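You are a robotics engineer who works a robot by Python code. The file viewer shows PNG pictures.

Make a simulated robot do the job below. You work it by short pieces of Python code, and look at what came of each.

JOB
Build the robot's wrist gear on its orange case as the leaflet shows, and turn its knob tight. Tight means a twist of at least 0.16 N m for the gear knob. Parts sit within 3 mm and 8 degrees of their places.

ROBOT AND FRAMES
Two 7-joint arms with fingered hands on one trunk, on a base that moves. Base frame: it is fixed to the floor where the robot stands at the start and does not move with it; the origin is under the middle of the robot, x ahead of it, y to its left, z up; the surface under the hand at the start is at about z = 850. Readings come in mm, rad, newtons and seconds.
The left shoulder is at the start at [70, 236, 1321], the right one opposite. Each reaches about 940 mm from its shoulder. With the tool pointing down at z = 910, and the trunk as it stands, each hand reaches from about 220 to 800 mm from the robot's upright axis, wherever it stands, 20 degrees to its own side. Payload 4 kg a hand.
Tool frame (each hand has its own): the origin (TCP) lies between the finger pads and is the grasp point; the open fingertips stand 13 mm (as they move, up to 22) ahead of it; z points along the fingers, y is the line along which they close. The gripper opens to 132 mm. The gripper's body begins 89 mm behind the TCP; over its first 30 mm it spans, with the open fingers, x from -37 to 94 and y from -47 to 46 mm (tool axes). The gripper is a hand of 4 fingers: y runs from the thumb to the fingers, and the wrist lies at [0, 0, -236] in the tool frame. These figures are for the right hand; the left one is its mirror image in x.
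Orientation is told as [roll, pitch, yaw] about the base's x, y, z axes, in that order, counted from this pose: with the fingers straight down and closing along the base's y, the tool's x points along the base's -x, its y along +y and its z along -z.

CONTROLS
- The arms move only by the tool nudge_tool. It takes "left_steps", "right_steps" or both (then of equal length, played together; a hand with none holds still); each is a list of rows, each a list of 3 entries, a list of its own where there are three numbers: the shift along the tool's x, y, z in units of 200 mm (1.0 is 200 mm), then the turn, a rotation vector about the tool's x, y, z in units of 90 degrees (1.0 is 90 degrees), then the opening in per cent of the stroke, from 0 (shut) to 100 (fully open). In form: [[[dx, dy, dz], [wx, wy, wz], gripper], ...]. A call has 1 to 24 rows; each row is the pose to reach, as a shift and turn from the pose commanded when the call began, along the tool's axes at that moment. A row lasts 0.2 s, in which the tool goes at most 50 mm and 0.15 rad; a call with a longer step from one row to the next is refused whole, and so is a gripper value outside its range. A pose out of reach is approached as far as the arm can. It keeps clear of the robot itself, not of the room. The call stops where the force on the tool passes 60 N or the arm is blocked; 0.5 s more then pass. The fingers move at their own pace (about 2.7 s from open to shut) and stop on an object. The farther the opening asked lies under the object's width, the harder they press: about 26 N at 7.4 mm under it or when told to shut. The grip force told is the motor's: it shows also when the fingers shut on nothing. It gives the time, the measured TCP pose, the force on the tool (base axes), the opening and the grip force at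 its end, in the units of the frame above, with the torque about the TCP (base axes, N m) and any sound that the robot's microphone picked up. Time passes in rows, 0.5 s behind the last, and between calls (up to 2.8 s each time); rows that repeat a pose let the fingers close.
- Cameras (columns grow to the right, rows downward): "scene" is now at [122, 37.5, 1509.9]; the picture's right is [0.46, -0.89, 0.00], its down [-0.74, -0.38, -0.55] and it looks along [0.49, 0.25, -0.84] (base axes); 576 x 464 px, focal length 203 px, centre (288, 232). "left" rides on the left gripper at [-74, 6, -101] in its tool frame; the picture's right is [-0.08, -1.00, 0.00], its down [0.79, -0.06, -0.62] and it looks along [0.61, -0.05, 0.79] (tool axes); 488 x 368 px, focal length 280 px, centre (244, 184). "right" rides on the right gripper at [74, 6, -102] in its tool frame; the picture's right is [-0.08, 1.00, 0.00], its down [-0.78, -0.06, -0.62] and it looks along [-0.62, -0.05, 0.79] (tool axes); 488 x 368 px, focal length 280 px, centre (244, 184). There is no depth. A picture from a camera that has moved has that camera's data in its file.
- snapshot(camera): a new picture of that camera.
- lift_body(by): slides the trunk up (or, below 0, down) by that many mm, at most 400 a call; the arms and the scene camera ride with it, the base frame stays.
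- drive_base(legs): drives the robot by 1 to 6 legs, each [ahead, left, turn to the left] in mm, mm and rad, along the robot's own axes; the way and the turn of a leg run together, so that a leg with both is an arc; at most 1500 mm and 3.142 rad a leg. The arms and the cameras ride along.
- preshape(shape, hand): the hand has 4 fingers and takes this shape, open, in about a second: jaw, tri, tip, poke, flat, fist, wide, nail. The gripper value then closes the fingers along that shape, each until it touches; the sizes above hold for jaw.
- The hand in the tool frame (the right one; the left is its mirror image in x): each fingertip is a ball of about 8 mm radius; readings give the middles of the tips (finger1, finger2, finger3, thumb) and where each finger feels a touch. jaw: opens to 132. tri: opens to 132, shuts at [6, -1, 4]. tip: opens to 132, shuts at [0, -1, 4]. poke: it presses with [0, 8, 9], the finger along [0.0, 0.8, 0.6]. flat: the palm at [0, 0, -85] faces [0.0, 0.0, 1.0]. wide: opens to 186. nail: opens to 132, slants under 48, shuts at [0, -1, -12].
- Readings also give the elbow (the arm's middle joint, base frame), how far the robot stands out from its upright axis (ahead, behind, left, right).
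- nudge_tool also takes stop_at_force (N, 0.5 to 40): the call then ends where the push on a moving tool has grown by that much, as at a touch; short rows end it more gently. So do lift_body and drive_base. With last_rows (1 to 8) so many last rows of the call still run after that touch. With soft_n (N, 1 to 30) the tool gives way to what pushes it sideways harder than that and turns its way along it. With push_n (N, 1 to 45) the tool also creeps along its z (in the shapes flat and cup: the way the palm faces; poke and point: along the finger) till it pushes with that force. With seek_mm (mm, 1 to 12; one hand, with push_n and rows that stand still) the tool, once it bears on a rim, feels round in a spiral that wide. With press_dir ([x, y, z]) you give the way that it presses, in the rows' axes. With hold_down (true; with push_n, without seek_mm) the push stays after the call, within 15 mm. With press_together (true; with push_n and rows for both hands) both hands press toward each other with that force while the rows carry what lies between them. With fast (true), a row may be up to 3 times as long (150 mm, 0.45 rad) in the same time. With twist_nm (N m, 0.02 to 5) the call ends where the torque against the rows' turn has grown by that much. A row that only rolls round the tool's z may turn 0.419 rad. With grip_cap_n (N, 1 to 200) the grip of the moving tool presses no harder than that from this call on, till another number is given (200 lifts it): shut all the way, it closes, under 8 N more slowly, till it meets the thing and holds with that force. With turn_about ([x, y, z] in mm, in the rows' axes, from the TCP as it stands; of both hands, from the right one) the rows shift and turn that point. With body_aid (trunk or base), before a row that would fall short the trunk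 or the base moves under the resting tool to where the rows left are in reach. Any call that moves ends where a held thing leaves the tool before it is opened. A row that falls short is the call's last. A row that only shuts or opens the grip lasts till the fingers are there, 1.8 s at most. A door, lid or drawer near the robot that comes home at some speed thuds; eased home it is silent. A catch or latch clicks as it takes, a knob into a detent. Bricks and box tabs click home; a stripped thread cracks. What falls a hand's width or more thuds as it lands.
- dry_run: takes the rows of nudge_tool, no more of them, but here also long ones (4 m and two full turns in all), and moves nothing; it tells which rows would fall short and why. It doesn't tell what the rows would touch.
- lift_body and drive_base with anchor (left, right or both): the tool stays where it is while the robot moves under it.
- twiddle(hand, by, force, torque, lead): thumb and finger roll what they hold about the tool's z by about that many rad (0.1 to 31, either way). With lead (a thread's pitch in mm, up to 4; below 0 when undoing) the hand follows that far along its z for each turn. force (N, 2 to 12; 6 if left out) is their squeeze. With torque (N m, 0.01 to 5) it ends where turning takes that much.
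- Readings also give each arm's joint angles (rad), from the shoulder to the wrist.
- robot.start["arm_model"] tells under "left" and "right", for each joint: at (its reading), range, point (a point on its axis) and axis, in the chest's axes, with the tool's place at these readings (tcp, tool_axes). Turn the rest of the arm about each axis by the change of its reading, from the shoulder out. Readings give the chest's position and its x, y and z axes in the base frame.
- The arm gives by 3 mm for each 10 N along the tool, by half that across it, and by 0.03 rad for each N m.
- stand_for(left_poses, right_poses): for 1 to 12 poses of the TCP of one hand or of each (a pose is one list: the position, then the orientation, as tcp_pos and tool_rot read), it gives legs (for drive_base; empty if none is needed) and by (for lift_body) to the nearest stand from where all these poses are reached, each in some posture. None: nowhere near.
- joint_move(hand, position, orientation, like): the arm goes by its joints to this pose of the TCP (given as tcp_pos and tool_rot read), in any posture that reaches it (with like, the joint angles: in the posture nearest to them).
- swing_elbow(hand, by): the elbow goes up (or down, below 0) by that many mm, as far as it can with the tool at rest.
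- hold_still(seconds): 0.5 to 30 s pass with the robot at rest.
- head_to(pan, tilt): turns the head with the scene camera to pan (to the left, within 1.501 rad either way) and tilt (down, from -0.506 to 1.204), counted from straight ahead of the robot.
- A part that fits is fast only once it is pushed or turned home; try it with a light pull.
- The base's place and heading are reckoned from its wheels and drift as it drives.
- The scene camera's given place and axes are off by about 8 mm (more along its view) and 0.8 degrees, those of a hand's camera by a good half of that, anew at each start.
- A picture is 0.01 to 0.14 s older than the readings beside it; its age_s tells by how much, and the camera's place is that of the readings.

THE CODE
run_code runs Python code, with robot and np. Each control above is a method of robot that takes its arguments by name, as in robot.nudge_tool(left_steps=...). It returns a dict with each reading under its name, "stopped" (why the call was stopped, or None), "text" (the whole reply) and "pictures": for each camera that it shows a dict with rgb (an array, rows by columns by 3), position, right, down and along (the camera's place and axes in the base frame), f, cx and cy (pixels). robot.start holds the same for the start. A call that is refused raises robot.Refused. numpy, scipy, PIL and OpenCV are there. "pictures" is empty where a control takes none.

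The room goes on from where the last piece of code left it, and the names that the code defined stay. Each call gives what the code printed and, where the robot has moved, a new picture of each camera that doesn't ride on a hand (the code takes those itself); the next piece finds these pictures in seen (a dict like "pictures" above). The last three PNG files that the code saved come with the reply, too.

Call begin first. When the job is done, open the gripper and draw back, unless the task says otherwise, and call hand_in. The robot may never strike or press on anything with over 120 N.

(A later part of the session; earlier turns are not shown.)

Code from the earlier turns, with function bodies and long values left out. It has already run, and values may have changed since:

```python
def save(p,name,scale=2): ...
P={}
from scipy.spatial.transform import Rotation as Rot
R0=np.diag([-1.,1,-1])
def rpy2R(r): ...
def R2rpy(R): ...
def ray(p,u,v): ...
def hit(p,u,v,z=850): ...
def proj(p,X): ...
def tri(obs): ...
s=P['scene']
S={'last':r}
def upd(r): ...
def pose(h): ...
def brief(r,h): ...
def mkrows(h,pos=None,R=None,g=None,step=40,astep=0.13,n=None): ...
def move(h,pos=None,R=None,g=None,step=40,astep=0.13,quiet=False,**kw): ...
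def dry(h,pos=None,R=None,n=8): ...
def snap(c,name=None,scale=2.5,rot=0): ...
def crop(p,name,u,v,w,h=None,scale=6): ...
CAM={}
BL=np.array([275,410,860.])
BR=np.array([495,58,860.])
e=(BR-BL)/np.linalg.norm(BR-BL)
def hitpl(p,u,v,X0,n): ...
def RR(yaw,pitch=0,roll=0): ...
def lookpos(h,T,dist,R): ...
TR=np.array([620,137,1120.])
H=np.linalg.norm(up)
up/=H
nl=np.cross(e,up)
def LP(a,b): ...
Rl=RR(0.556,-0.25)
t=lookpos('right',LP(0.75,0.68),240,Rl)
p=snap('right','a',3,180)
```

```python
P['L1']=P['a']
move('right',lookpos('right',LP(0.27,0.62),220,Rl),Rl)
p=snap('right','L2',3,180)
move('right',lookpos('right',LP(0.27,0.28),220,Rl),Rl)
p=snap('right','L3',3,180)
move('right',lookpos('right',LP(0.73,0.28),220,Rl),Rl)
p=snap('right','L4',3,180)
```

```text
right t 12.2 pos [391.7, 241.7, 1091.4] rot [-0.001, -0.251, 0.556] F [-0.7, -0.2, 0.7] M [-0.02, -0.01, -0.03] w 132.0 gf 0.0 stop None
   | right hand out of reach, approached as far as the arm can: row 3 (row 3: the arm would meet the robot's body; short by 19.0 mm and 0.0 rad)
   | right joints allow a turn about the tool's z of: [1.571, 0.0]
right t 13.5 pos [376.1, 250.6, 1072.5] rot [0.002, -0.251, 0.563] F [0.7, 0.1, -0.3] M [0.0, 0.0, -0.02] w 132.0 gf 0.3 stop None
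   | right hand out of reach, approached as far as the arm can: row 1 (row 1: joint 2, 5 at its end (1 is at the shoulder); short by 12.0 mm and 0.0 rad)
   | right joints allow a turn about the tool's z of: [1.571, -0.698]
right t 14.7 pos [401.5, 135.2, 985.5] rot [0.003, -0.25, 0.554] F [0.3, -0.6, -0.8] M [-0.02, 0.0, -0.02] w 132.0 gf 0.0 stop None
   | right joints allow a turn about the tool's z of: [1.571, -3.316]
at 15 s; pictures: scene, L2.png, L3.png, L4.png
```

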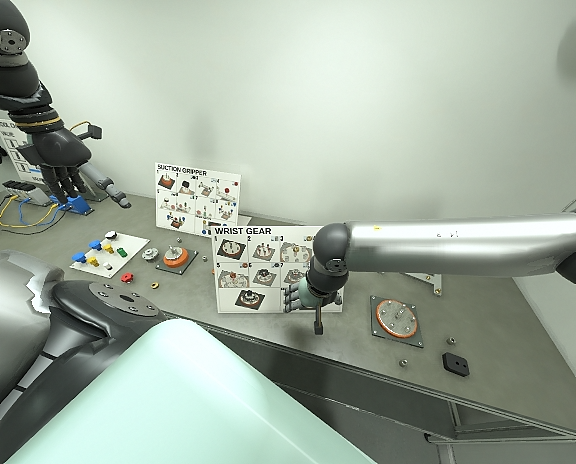

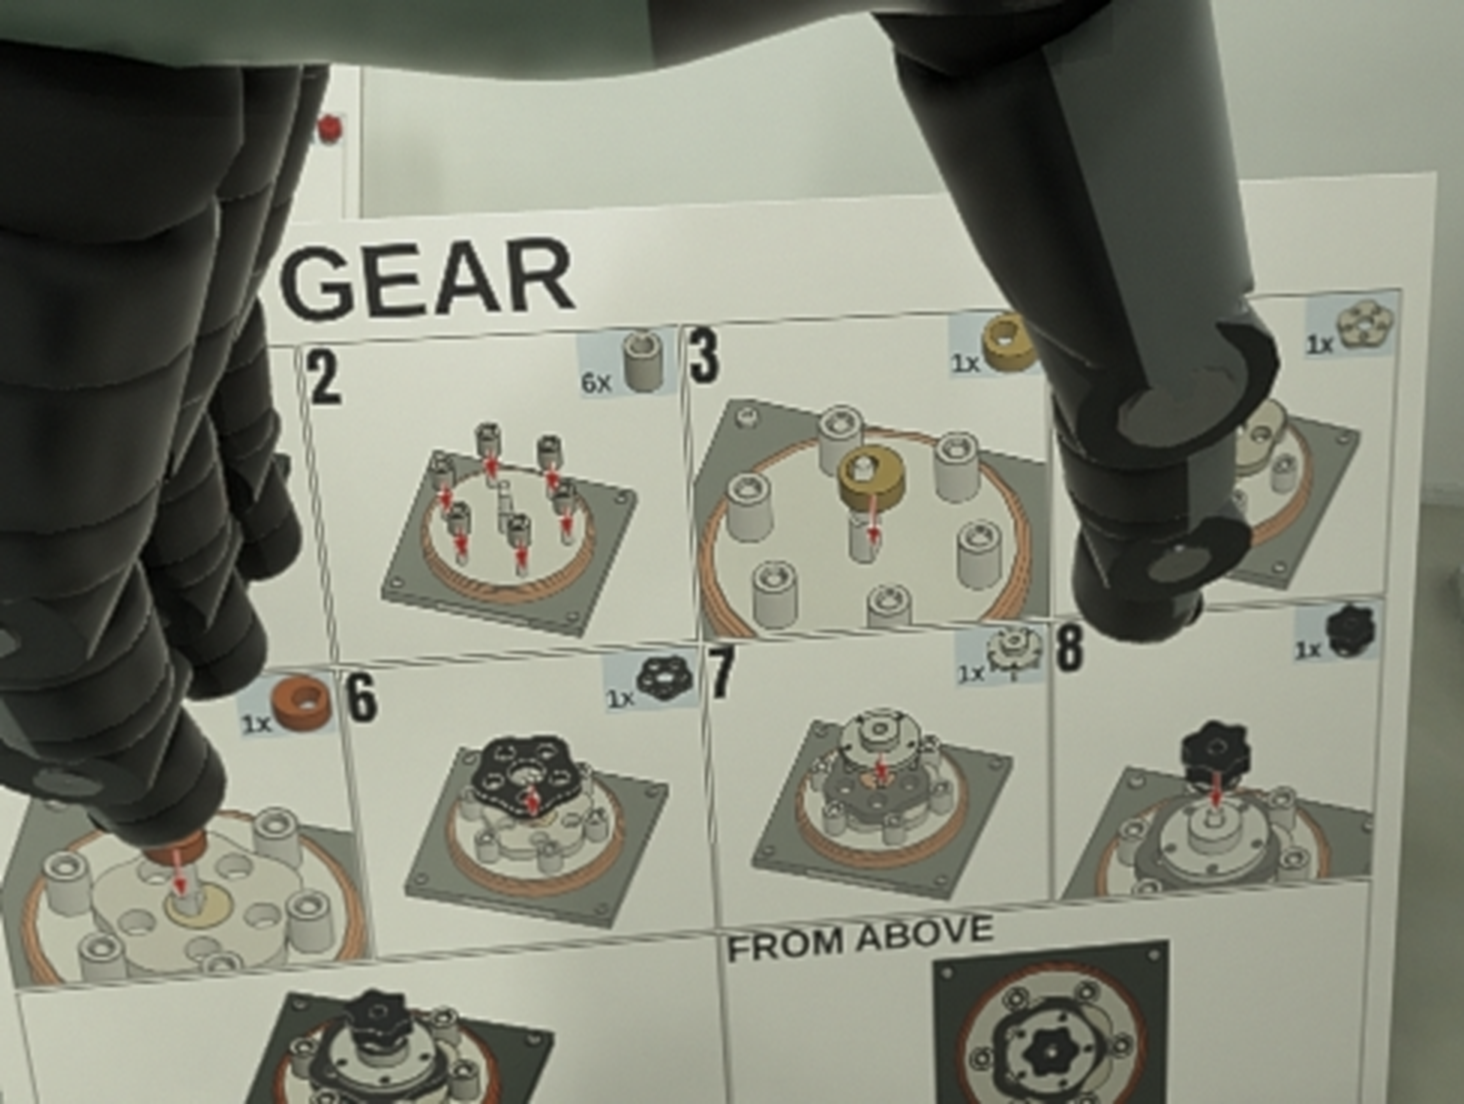

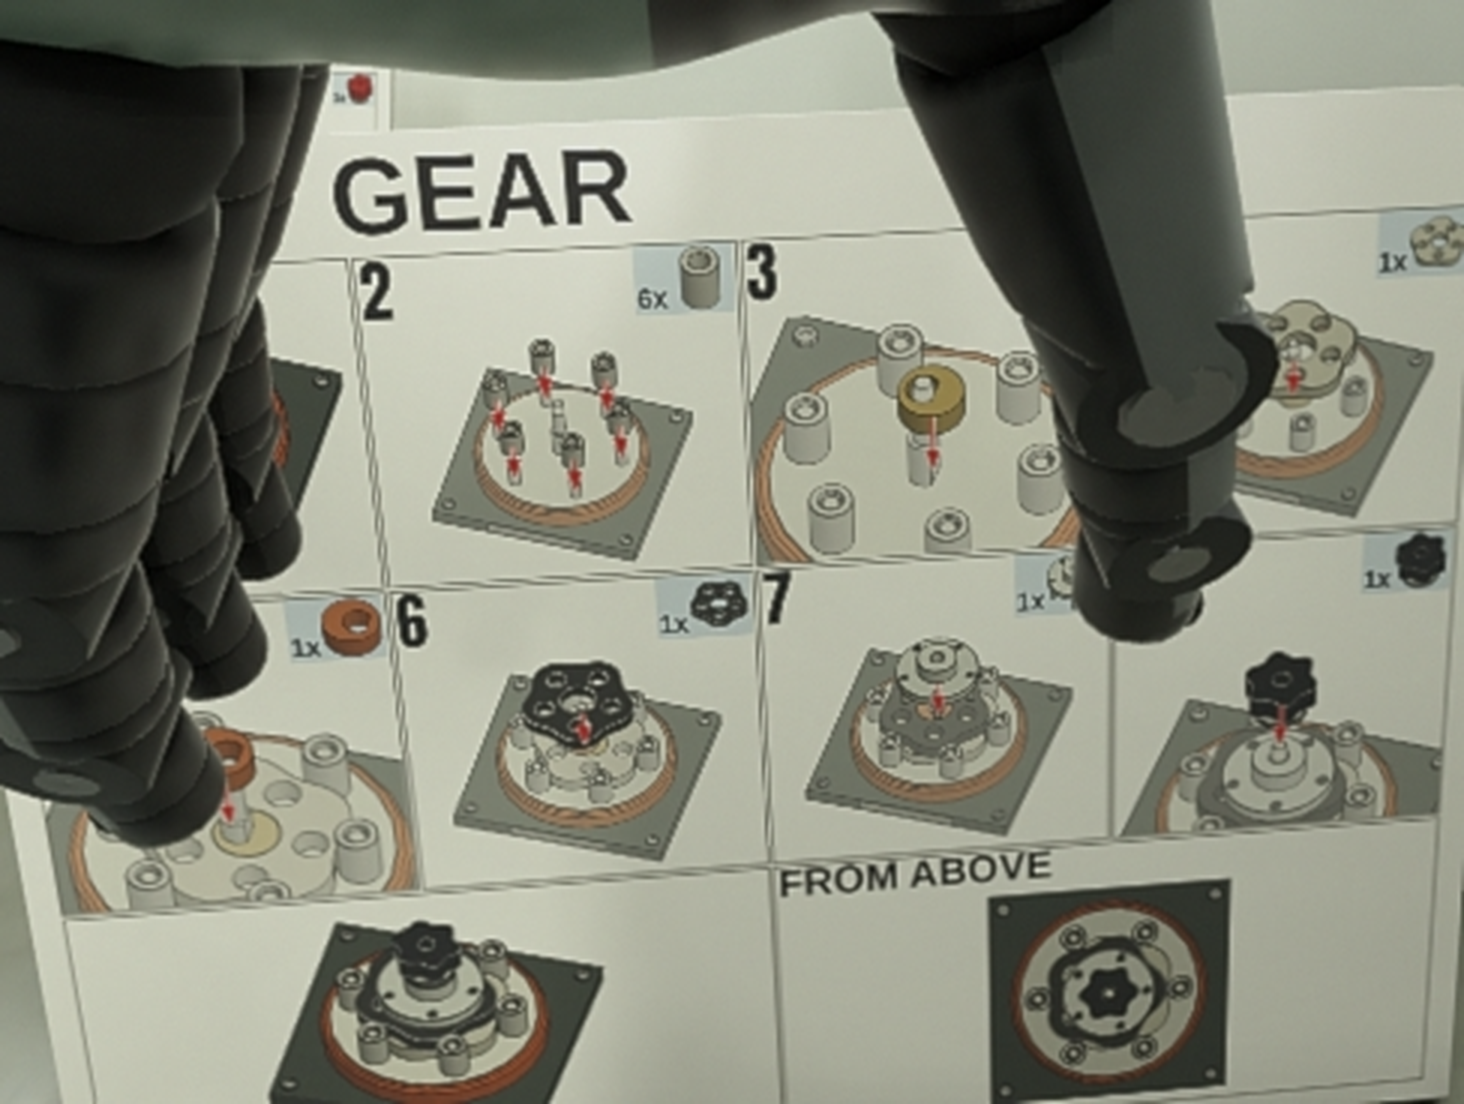

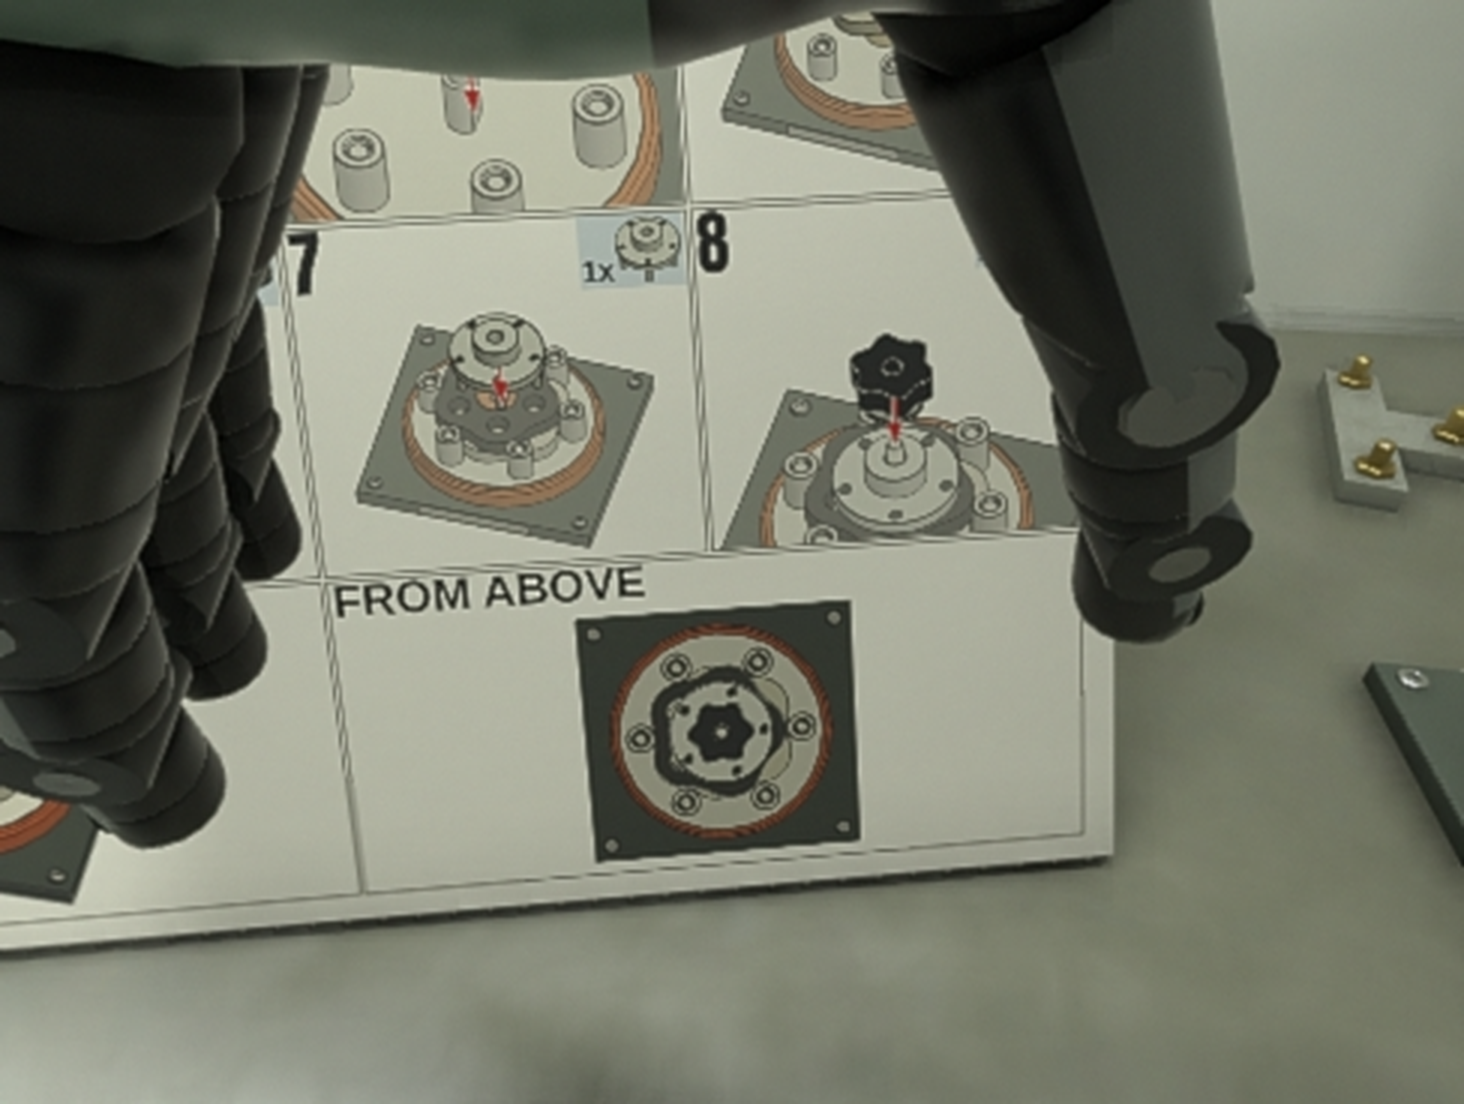

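```python
def U(x,y,sc=3): # from 180-rotated upscaled picture to pixel coordinates (continuous, corner origin)
    return 488-x/sc,368-y/sc
pts={'screwTR':[('L1',(821,988)),('L2',(1153,954)),('L3',(1215,894)),('L4',(833,617))],
'screwTL':[('L1',(618,1006)),('L2',(946,973)),('L3',(1003,910)),('L4',(593,634))],
'p3screw':[('L1',(390,466)),('L2',(746,415)),('L3',(805,335))],
'knob8':[('L1',(874,786)),('L2',(1216,746)),('L3',(1280,679)),('L4',(891,366))],
'fl7':[('L1',(539,769)),('L2',(879,729)),('L3',(937,658)),('L4',(495,337))],
'p4screw':[('L1',(749,576)),('L4',(741,99))]}
XX=[]
for k,v in pts.items():
    X,e_=tri([(P[n],*U(*xy)) for n,xy in v]); print(k,X,e_,(X-BL)@nl); XX.append(X)
XX=np.array(XX); c=XX.mean(0); n_=np.linalg.svd(XX-c)[2][2]; print(c,n_)
print(hitpl(P['L4'],*U(1112,856),c,n_))
```

```text
screwTR [476.73 145.3  914.94] [array([ 0.2, -2.9]), array([1.7, 0.7]), array([0.4, 1.2]), array([-2. ,  1.2])] 0.40879317736725884
screwTL [443.2  199.78 914.22] [array([ 0.9, -3. ]), array([1.5, 1. ]), array([-0.1,  1. ]), array([-2.2,  1. ])] -0.3309466899411111
p3screw [ 490.67  289.81 1060.01] [array([-0.7, -2.1]), array([1.2, 1.1]), array([-0.6,  1.1])] -4.726725576863497
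knob8 [514.34 146.99 971.02] [array([ 0.7, -2.5]), array([2.1, 0.9]), array([0. , 0.9]), array([-2.8,  1.2])] -0.3660368660052696
fl7 [467.17 236.   981.49] [array([ 1.1, -2.9]), array([1.7, 0.9]), array([-0.2,  0.7]), array([-2.8,  1.2])] -1.4303783485078605
p4screw [ 529.69  198.03 1026.66] [array([ 1.8, -0. ]), array([-2.1,  0.1])] -7.690002023182887
[486.97 202.65 978.06] [ 0.71  0.46 -0.53]
[483.06  61.83 851.26]
at 15 s; pictures: none, as the robot has not moved
```

```python
Lc=c; Ln=-n_ if n_[0]>0 else n_
def clr(h,t,R):
    tips=np.array(S['last'][h+'_fingertips']); W=t+tips@R.T
    return (W-Lc)@Ln-8, W[:,2]-850-8
def safe(h,pos,R,n=8):
    r=robot.dry_run(**{h+'_steps':mkrows(h,pos,R,n=n)})
    ok=r['text'].startswith('every row is in reach')
    if not ok: print(r['text'])
    return ok
def smove(h,pos,R=None,**kw):
    if R is None: R=pose(h)[1]
    if not safe(h,pos,R): raise Exception('not in reach')
    return move(h,pos,R,**kw)
Rl2=RR(0.556,-0.33)
for nm,T in [('L5',np.array([450,168,903.])),('L6',np.array([500,255,1040.])),('L7',np.array([550,165,1040.]))]:
    t=lookpos('right',T,170,Rl2); print(t,clr('right',t,Rl2))
    if safe('right',t,Rl2):
        move('right',t,Rl2,step=25)
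        robot.hold_still(seconds=0.5)
        p=snap('right',nm,3,180)
```

```text
[415.17 148.79 924.03] (array([48.92, 33.86, 19.55, 36.46]), array([53.79, 60.99, 68.47, 62.54]))
right t 15.7 pos [416.3, 149.9, 924.9] rot [-0.003, -0.331, 0.556] F [0.6, 0.2, -0.3] M [0.0, 0.0, 0.02] w 132.0 gf 0.0 stop None
   | right joints allow a turn about the tool's z of: [1.745, -2.094]
[ 465.17  235.79 1061.03] (array([46.02, 30.96, 16.65, 33.56]), array([190.79, 197.99, 205.47, 199.54]))
right t 18.1 pos [465.2, 237.0, 1059.9] rot [-0.002, -0.33, 0.555] F [0.2, 0.4, 0.0] M [-0.02, 0.02, 0.02] w 132.0 gf 0.0 stop None
   | right joints allow a turn about the tool's z of: [1.92, -1.222]
[ 515.17  145.79 1061.03] (array([51.46, 36.4 , 22.09, 39.  ]), array([190.79, 197.99, 205.47, 199.54]))
right t 20.0 pos [515.3, 143.5, 1062.9] rot [0.008, -0.33, 0.553] F [0.4, 0.3, 0.0] M [0.03, 0.04, 0.0] w 132.0 gf 0.1 stop None
   | right joints allow a turn about the tool's z of: [1.92, -3.491]
at 21 s; pictures: scene, L5.png, L6.png, L7.png
```

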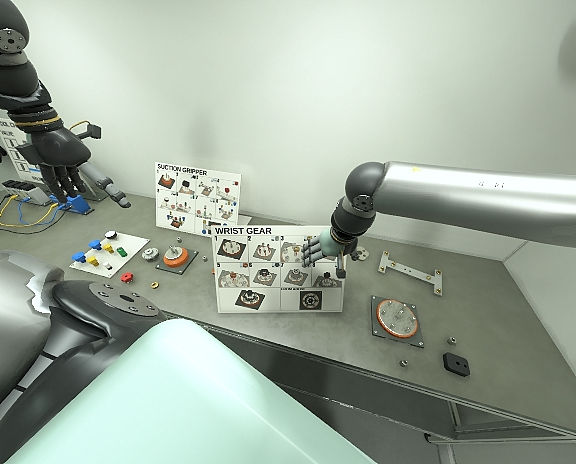

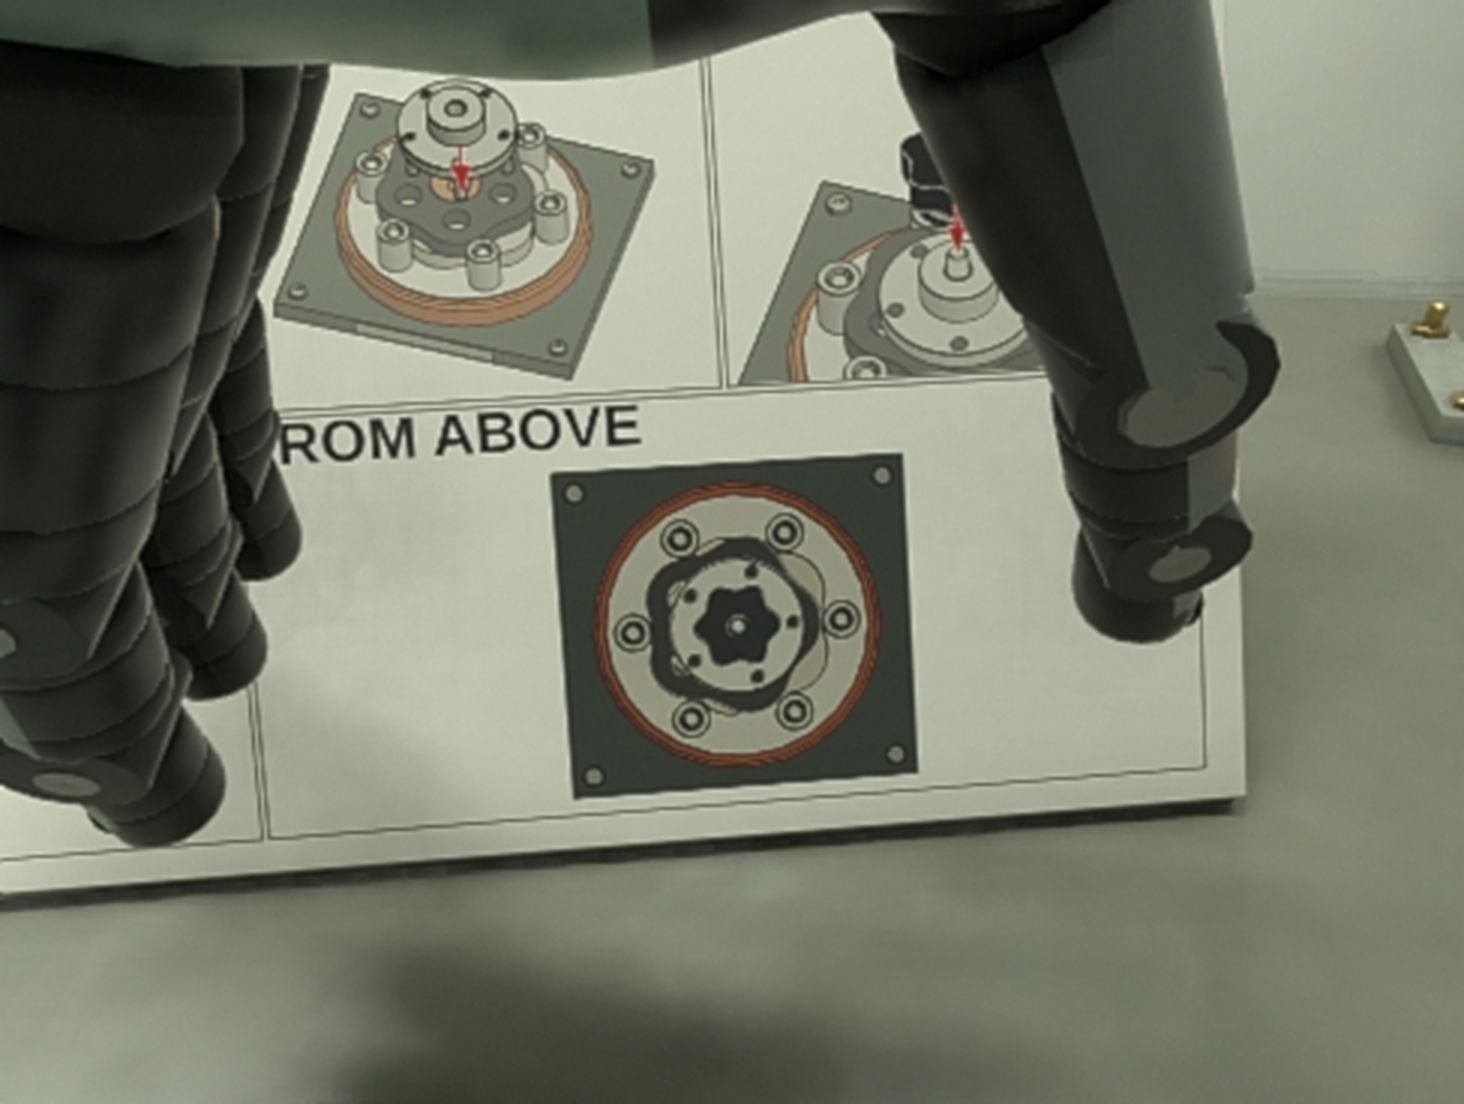

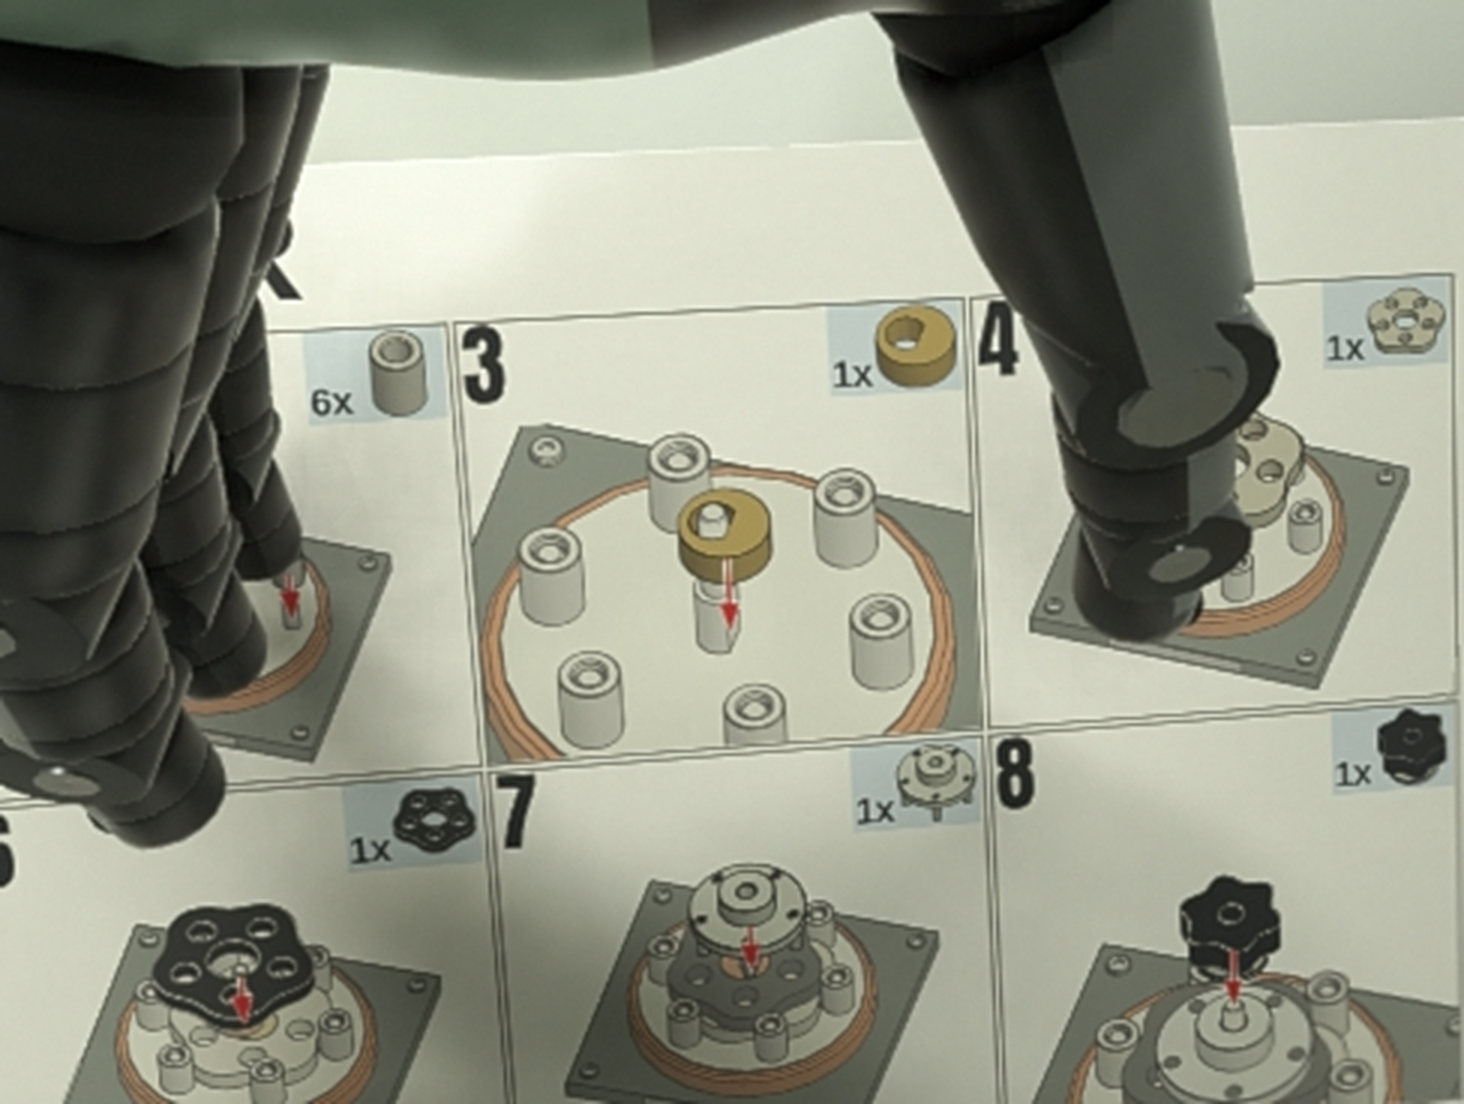

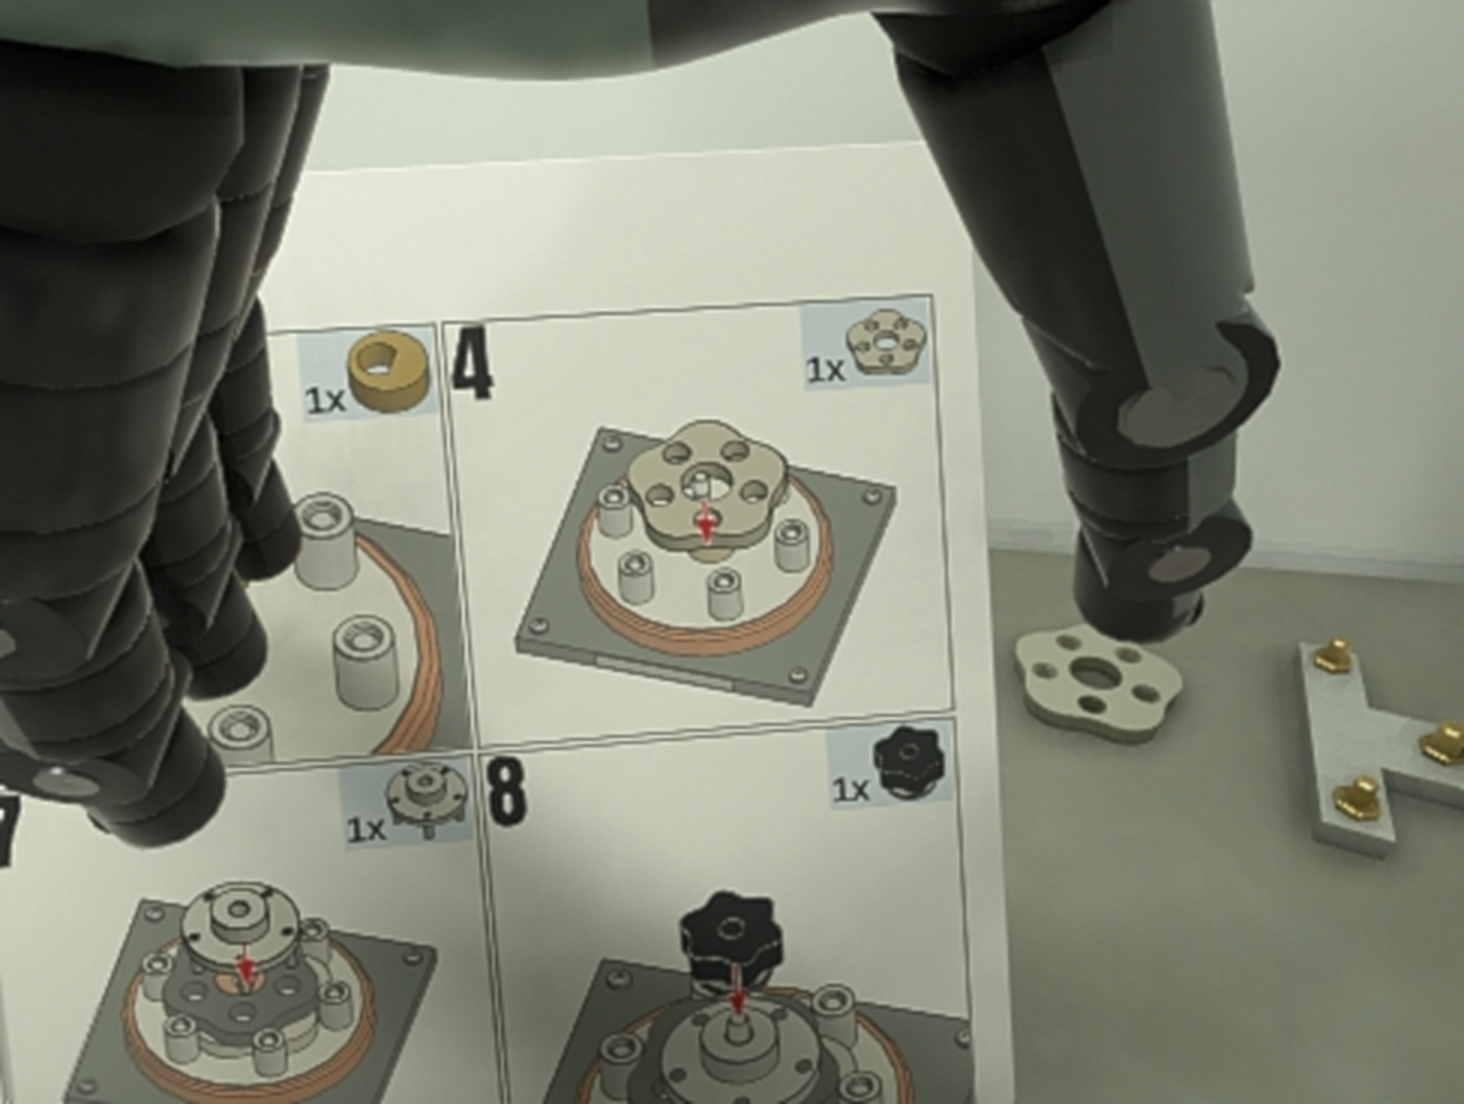

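```python
smove('right',pose('right')[0]+Ln*60+[0,0,60])
smove('right',[520,120,1250],RR(0.556,0.0))
R_=RR(0.556,0.35)
print(safe('right',[600,230,1260],R_))
```

```text
right t 21.6 pos [472.8, 118.8, 1153.5] rot [0.006, -0.332, 0.55] F [0.6, 0.1, -0.6] M [0.02, 0.03, -0.04] w 132.0 gf 0.1 stop None
   | right joints allow a turn about the tool's z of: [1.745, -4.712]
right hand would fall short: row 8 (row 8: the arm would meet the robot's body; short by 4.0 mm and 0.017 rad; the last pose is in reach with the trunk moved by 50.0 mm; with body_aid the robot looks for a place from which the rows are in reach)
right fingertips at the last pose, as now bent (base frame): [[461.0, 170.0, 1245.0], [480.0, 182.0, 1245.0], [500.0, 194.0, 1245.0], [559.0, 56.0, 1246.0]]
Traceback (most recent call last):
  File "code10", line 3, in <module>
    smove('right',[520,120,1250],RR(0.556,0.0))
    ~~~~~^^^^^^^^^^^^^^^^^^^^^^^^^^^^^^^^^^^^^^
  File "code9", line 13, in smove
    if not safe(h,pos,R): raise Exception('not in reach')
                          ^^^^^^^^^^^^^^^^^^^^^^^^^^^^^^^
Exception: not in reach
at 22 s; pictures: scene
```

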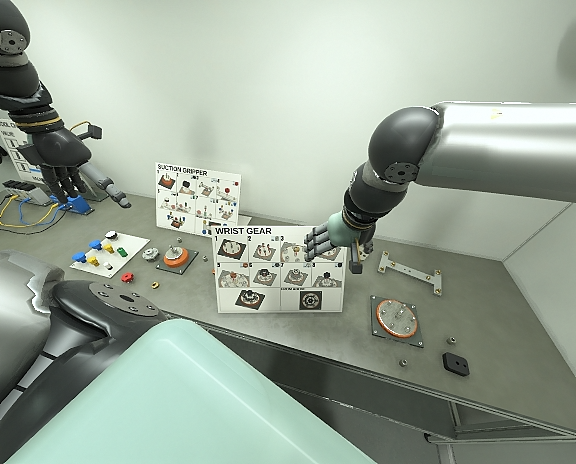

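```python
upd(robot.head_to(pan=0.0,tilt=0.1)); snap('scene','a',2)
upd(robot.head_to(pan=-1.2,tilt=0.4)); snap('scene','b',2)
upd(robot.head_to(pan=1.45,tilt=0.4)); snap('scene','c',2)
upd(robot.head_to(pan=0.55,tilt=0.75));
```

```text
at 29 s; pictures: scene, a.png, b.png, c.png
```

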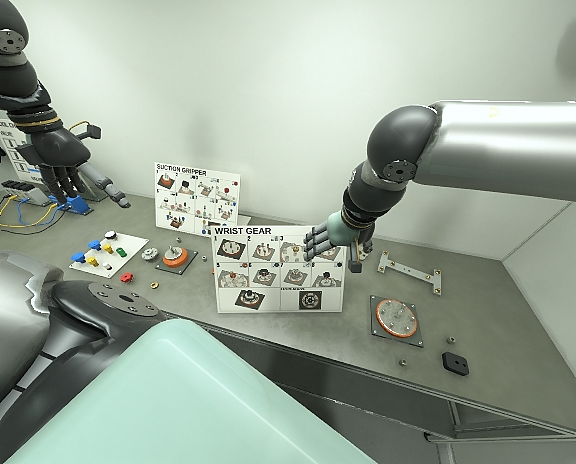

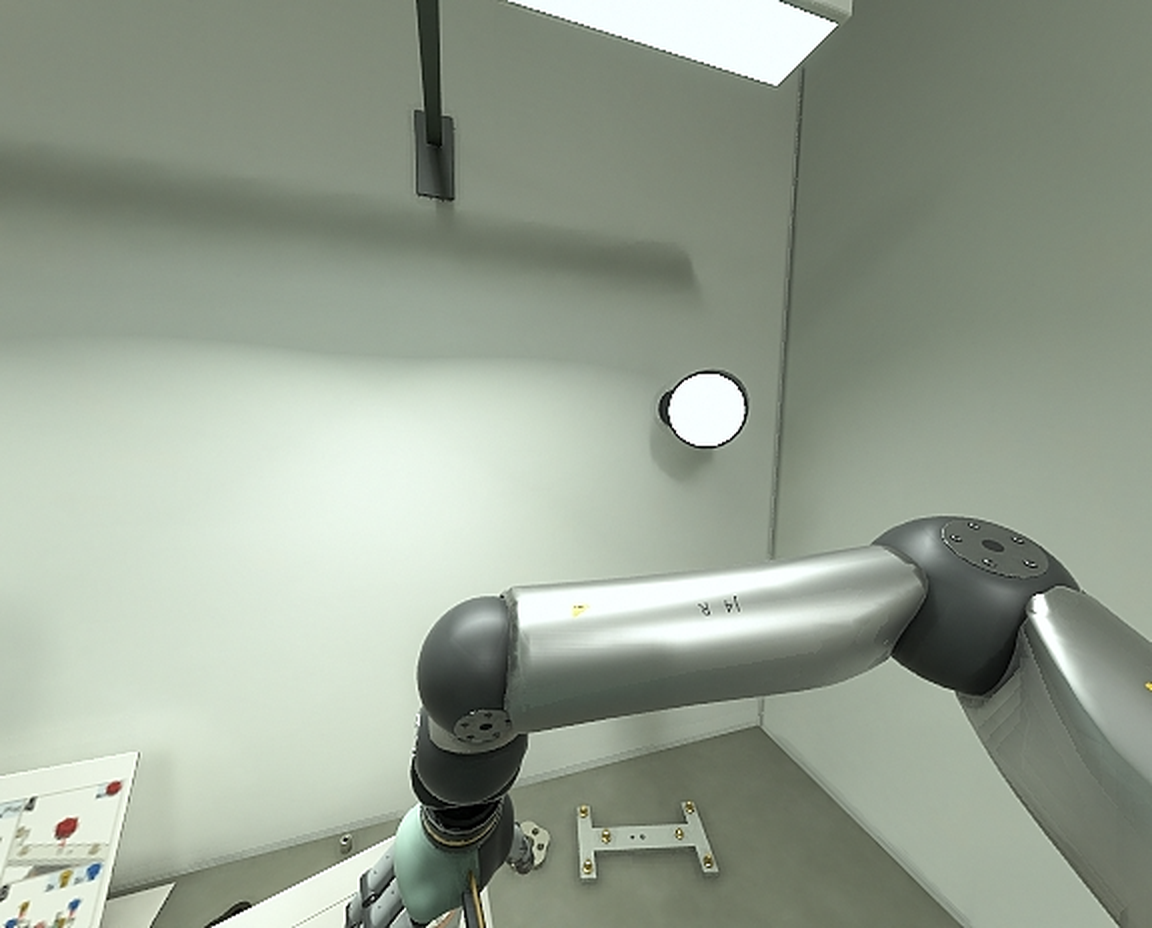

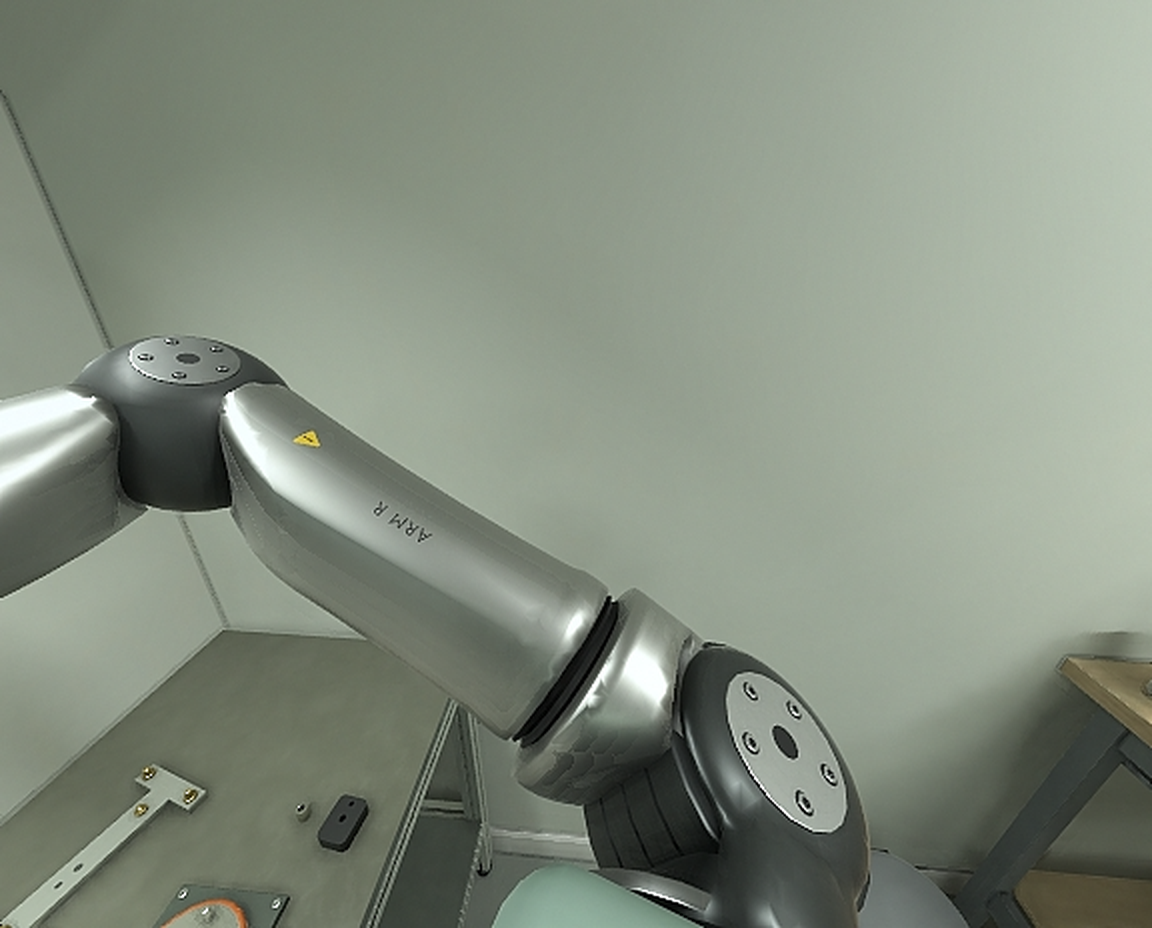

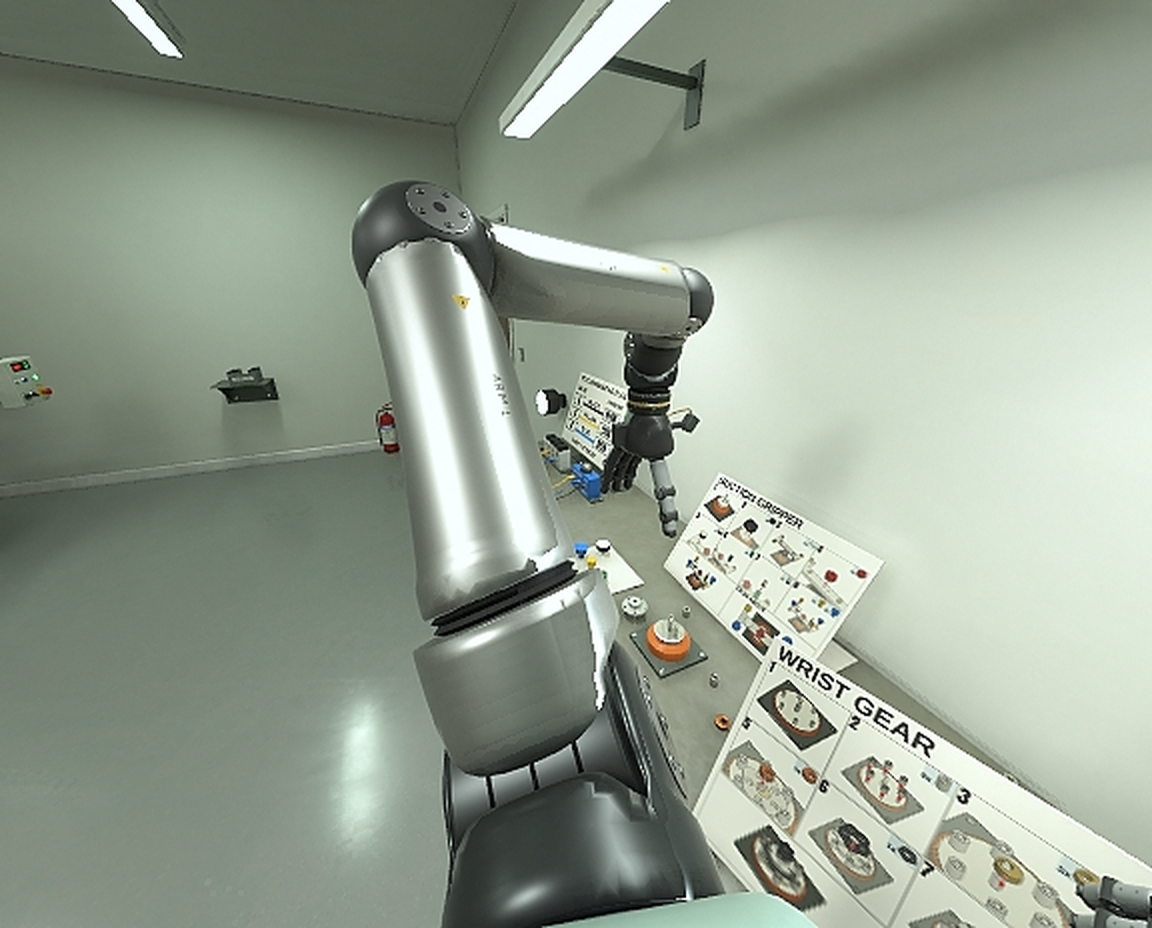

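```python
r=upd(robot.lift_body(by=120)); brief(r,'right'); print(r['trunk travel left (down, up)'])
for tgt,R_ in [([640,200,1270],RR(0.556,0.3)),([640,200,1270],RR(0.556,0.15)),([660,150,1270],RR(0.556,0.2)),([660,150,1270],RR(0.9,0.1))]:
    print(tgt,safe('right',tgt,R_))
```

```text
right t 31.2 pos [472.7, 119.5, 1271.7] rot [0.008, -0.33, 0.553] F [-0.7, 0.9, 0.0] M [0.01, 0.0, -0.03] w 132.0 gf 0.1 stop None
[-920.0, 20.0]
right hand would fall short: row 4, 5, 6, 7, 8 (row 4: the arm would meet the robot's body; short by 10.0 mm and 0.035 rad; no clear posture reaches the last pose from here; it does with the base 141.0 mm ahead and 141.0 to the left and the trunk moved by -150.0; with body_aid the robot looks for a place from which the rows are in reach)
right fingertips at the last pose, as now bent (base frame): [[581.0, 250.0, 1273.0], [599.0, 261.0, 1267.0], [618.0, 273.0, 1260.0], [678.0, 135.0, 1268.0]]
[640, 200, 1270] False
right hand would fall short: row 5, 6, 7, 8 (row 5: the arm would meet the robot's body; short by 20.0 mm and 0.052 rad; no clear posture reaches the last pose from here; it does with the base 141.0 mm ahead and 141.0 to the left; it does with the tool turned by [0.279, -0.436, 0.0] rad about the base axes; with body_aid the robot looks for a place from which the rows are in reach)
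right fingertips at the last pose, as now bent (base frame): [[581.0, 249.0, 1270.0], [600.0, 261.0, 1266.0], [619.0, 274.0, 1263.0], [679.0, 135.0, 1268.0]]
[640, 200, 1270] False
right hand would fall short: row 5, 6, 7, 8 (row 5: the arm would meet the robot's body; short by 15.0 mm and 0.035 rad; no clear posture reaches the last pose from here; it does with the base 141.0 mm ahead and 141.0 to the left; it does with the tool turned by [0.279, -0.436, 0.0] rad about the base axes; with body_aid the robot looks for a place from which the rows are in reach)
right fingertips at the last pose, as now bent (base frame): [[601.0, 200.0, 1271.0], [620.0, 211.0, 1267.0], [639.0, 223.0, 1262.0], [699.0, 85.0, 1268.0]]
[660, 150, 1270] False
right hand would fall short: row 5, 6, 7, 8 (row 5: the arm would meet the robot's body; short by 3.0 mm and 0.0 rad; no clear posture reaches the last pose from here; it does with the base 200.0 mm ahead and 0.0 to the left; it does with the tool turned by [0.419, -0.332, 0.0] rad about the base axes; with body_aid the robot looks for a place from which the rows are in reach)
right fingertips at the last pose, as now bent (base frame): [[587.0, 177.0, 1269.0], [601.0, 195.0, 1266.0], [616.0, 213.0, 1264.0], [718.0, 102.0, 1268.0]]
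[660, 150, 1270] False
at 31 s; pictures: scene
```

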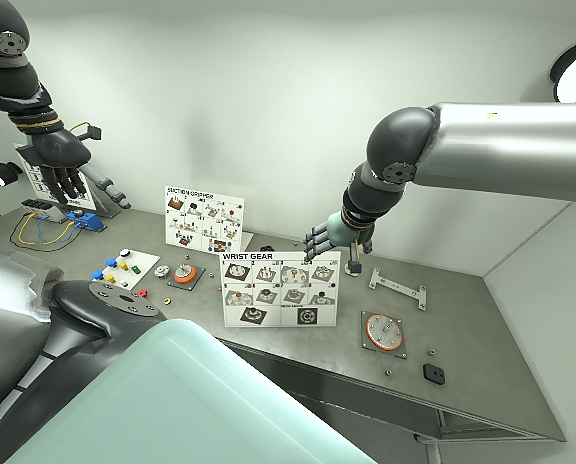

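```python
smove('right',[450,-130,1200],RR(0.3,0))
for tgt,R_ in [([600,450,1280],RR(0.3,0.0)),([620,400,1280],RR(0.3,-0.2)),([650,330,1260],RR(0.3,-0.3))]:
    print(tgt,safe('left',tgt,R_))
```

```text
right t 33.1 pos [449.8, -128.1, 1203.3] rot [-0.002, -0.001, 0.298] F [0.3, 0.5, -1.0] M [0.04, -0.03, 0.0] w 132.0 gf 0.1 stop None
   | right joints allow a turn about the tool's z of: [1.745, -4.363]
[600, 450, 1280] True
[620, 400, 1280] True
[650, 330, 1260] True
at 33 s; pictures: scene
```

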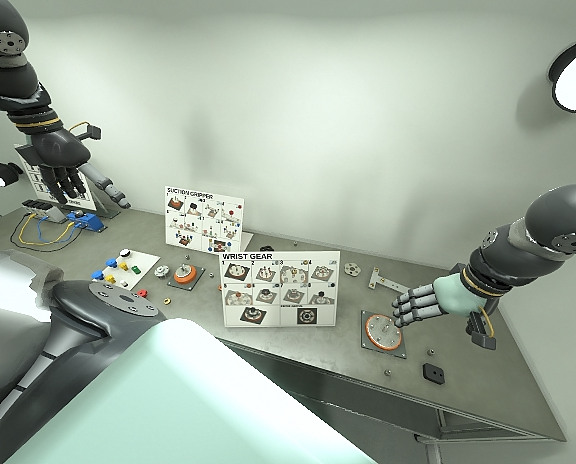

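```python
smove('left',[620,390,1270],RR(0.3,-0.45))
p=snap('left','a',3)
p=snap('scene','b',2.5)
print(S['last']['left_elbow'])
```

```text
left t 35.9 pos [618.7, 390.3, 1269.5] rot [0.006, -0.44, 0.303] F [1.0, -0.5, 0.2] M [0.02, 0.0, 0.03] w 132.1 gf 0.1 stop None
   | left joints allow a turn about the tool's z of: [1.047, -5.061]
[236.5, 463.0, 1644.4]
at 36 s; pictures: scene, a.png, b.png
```

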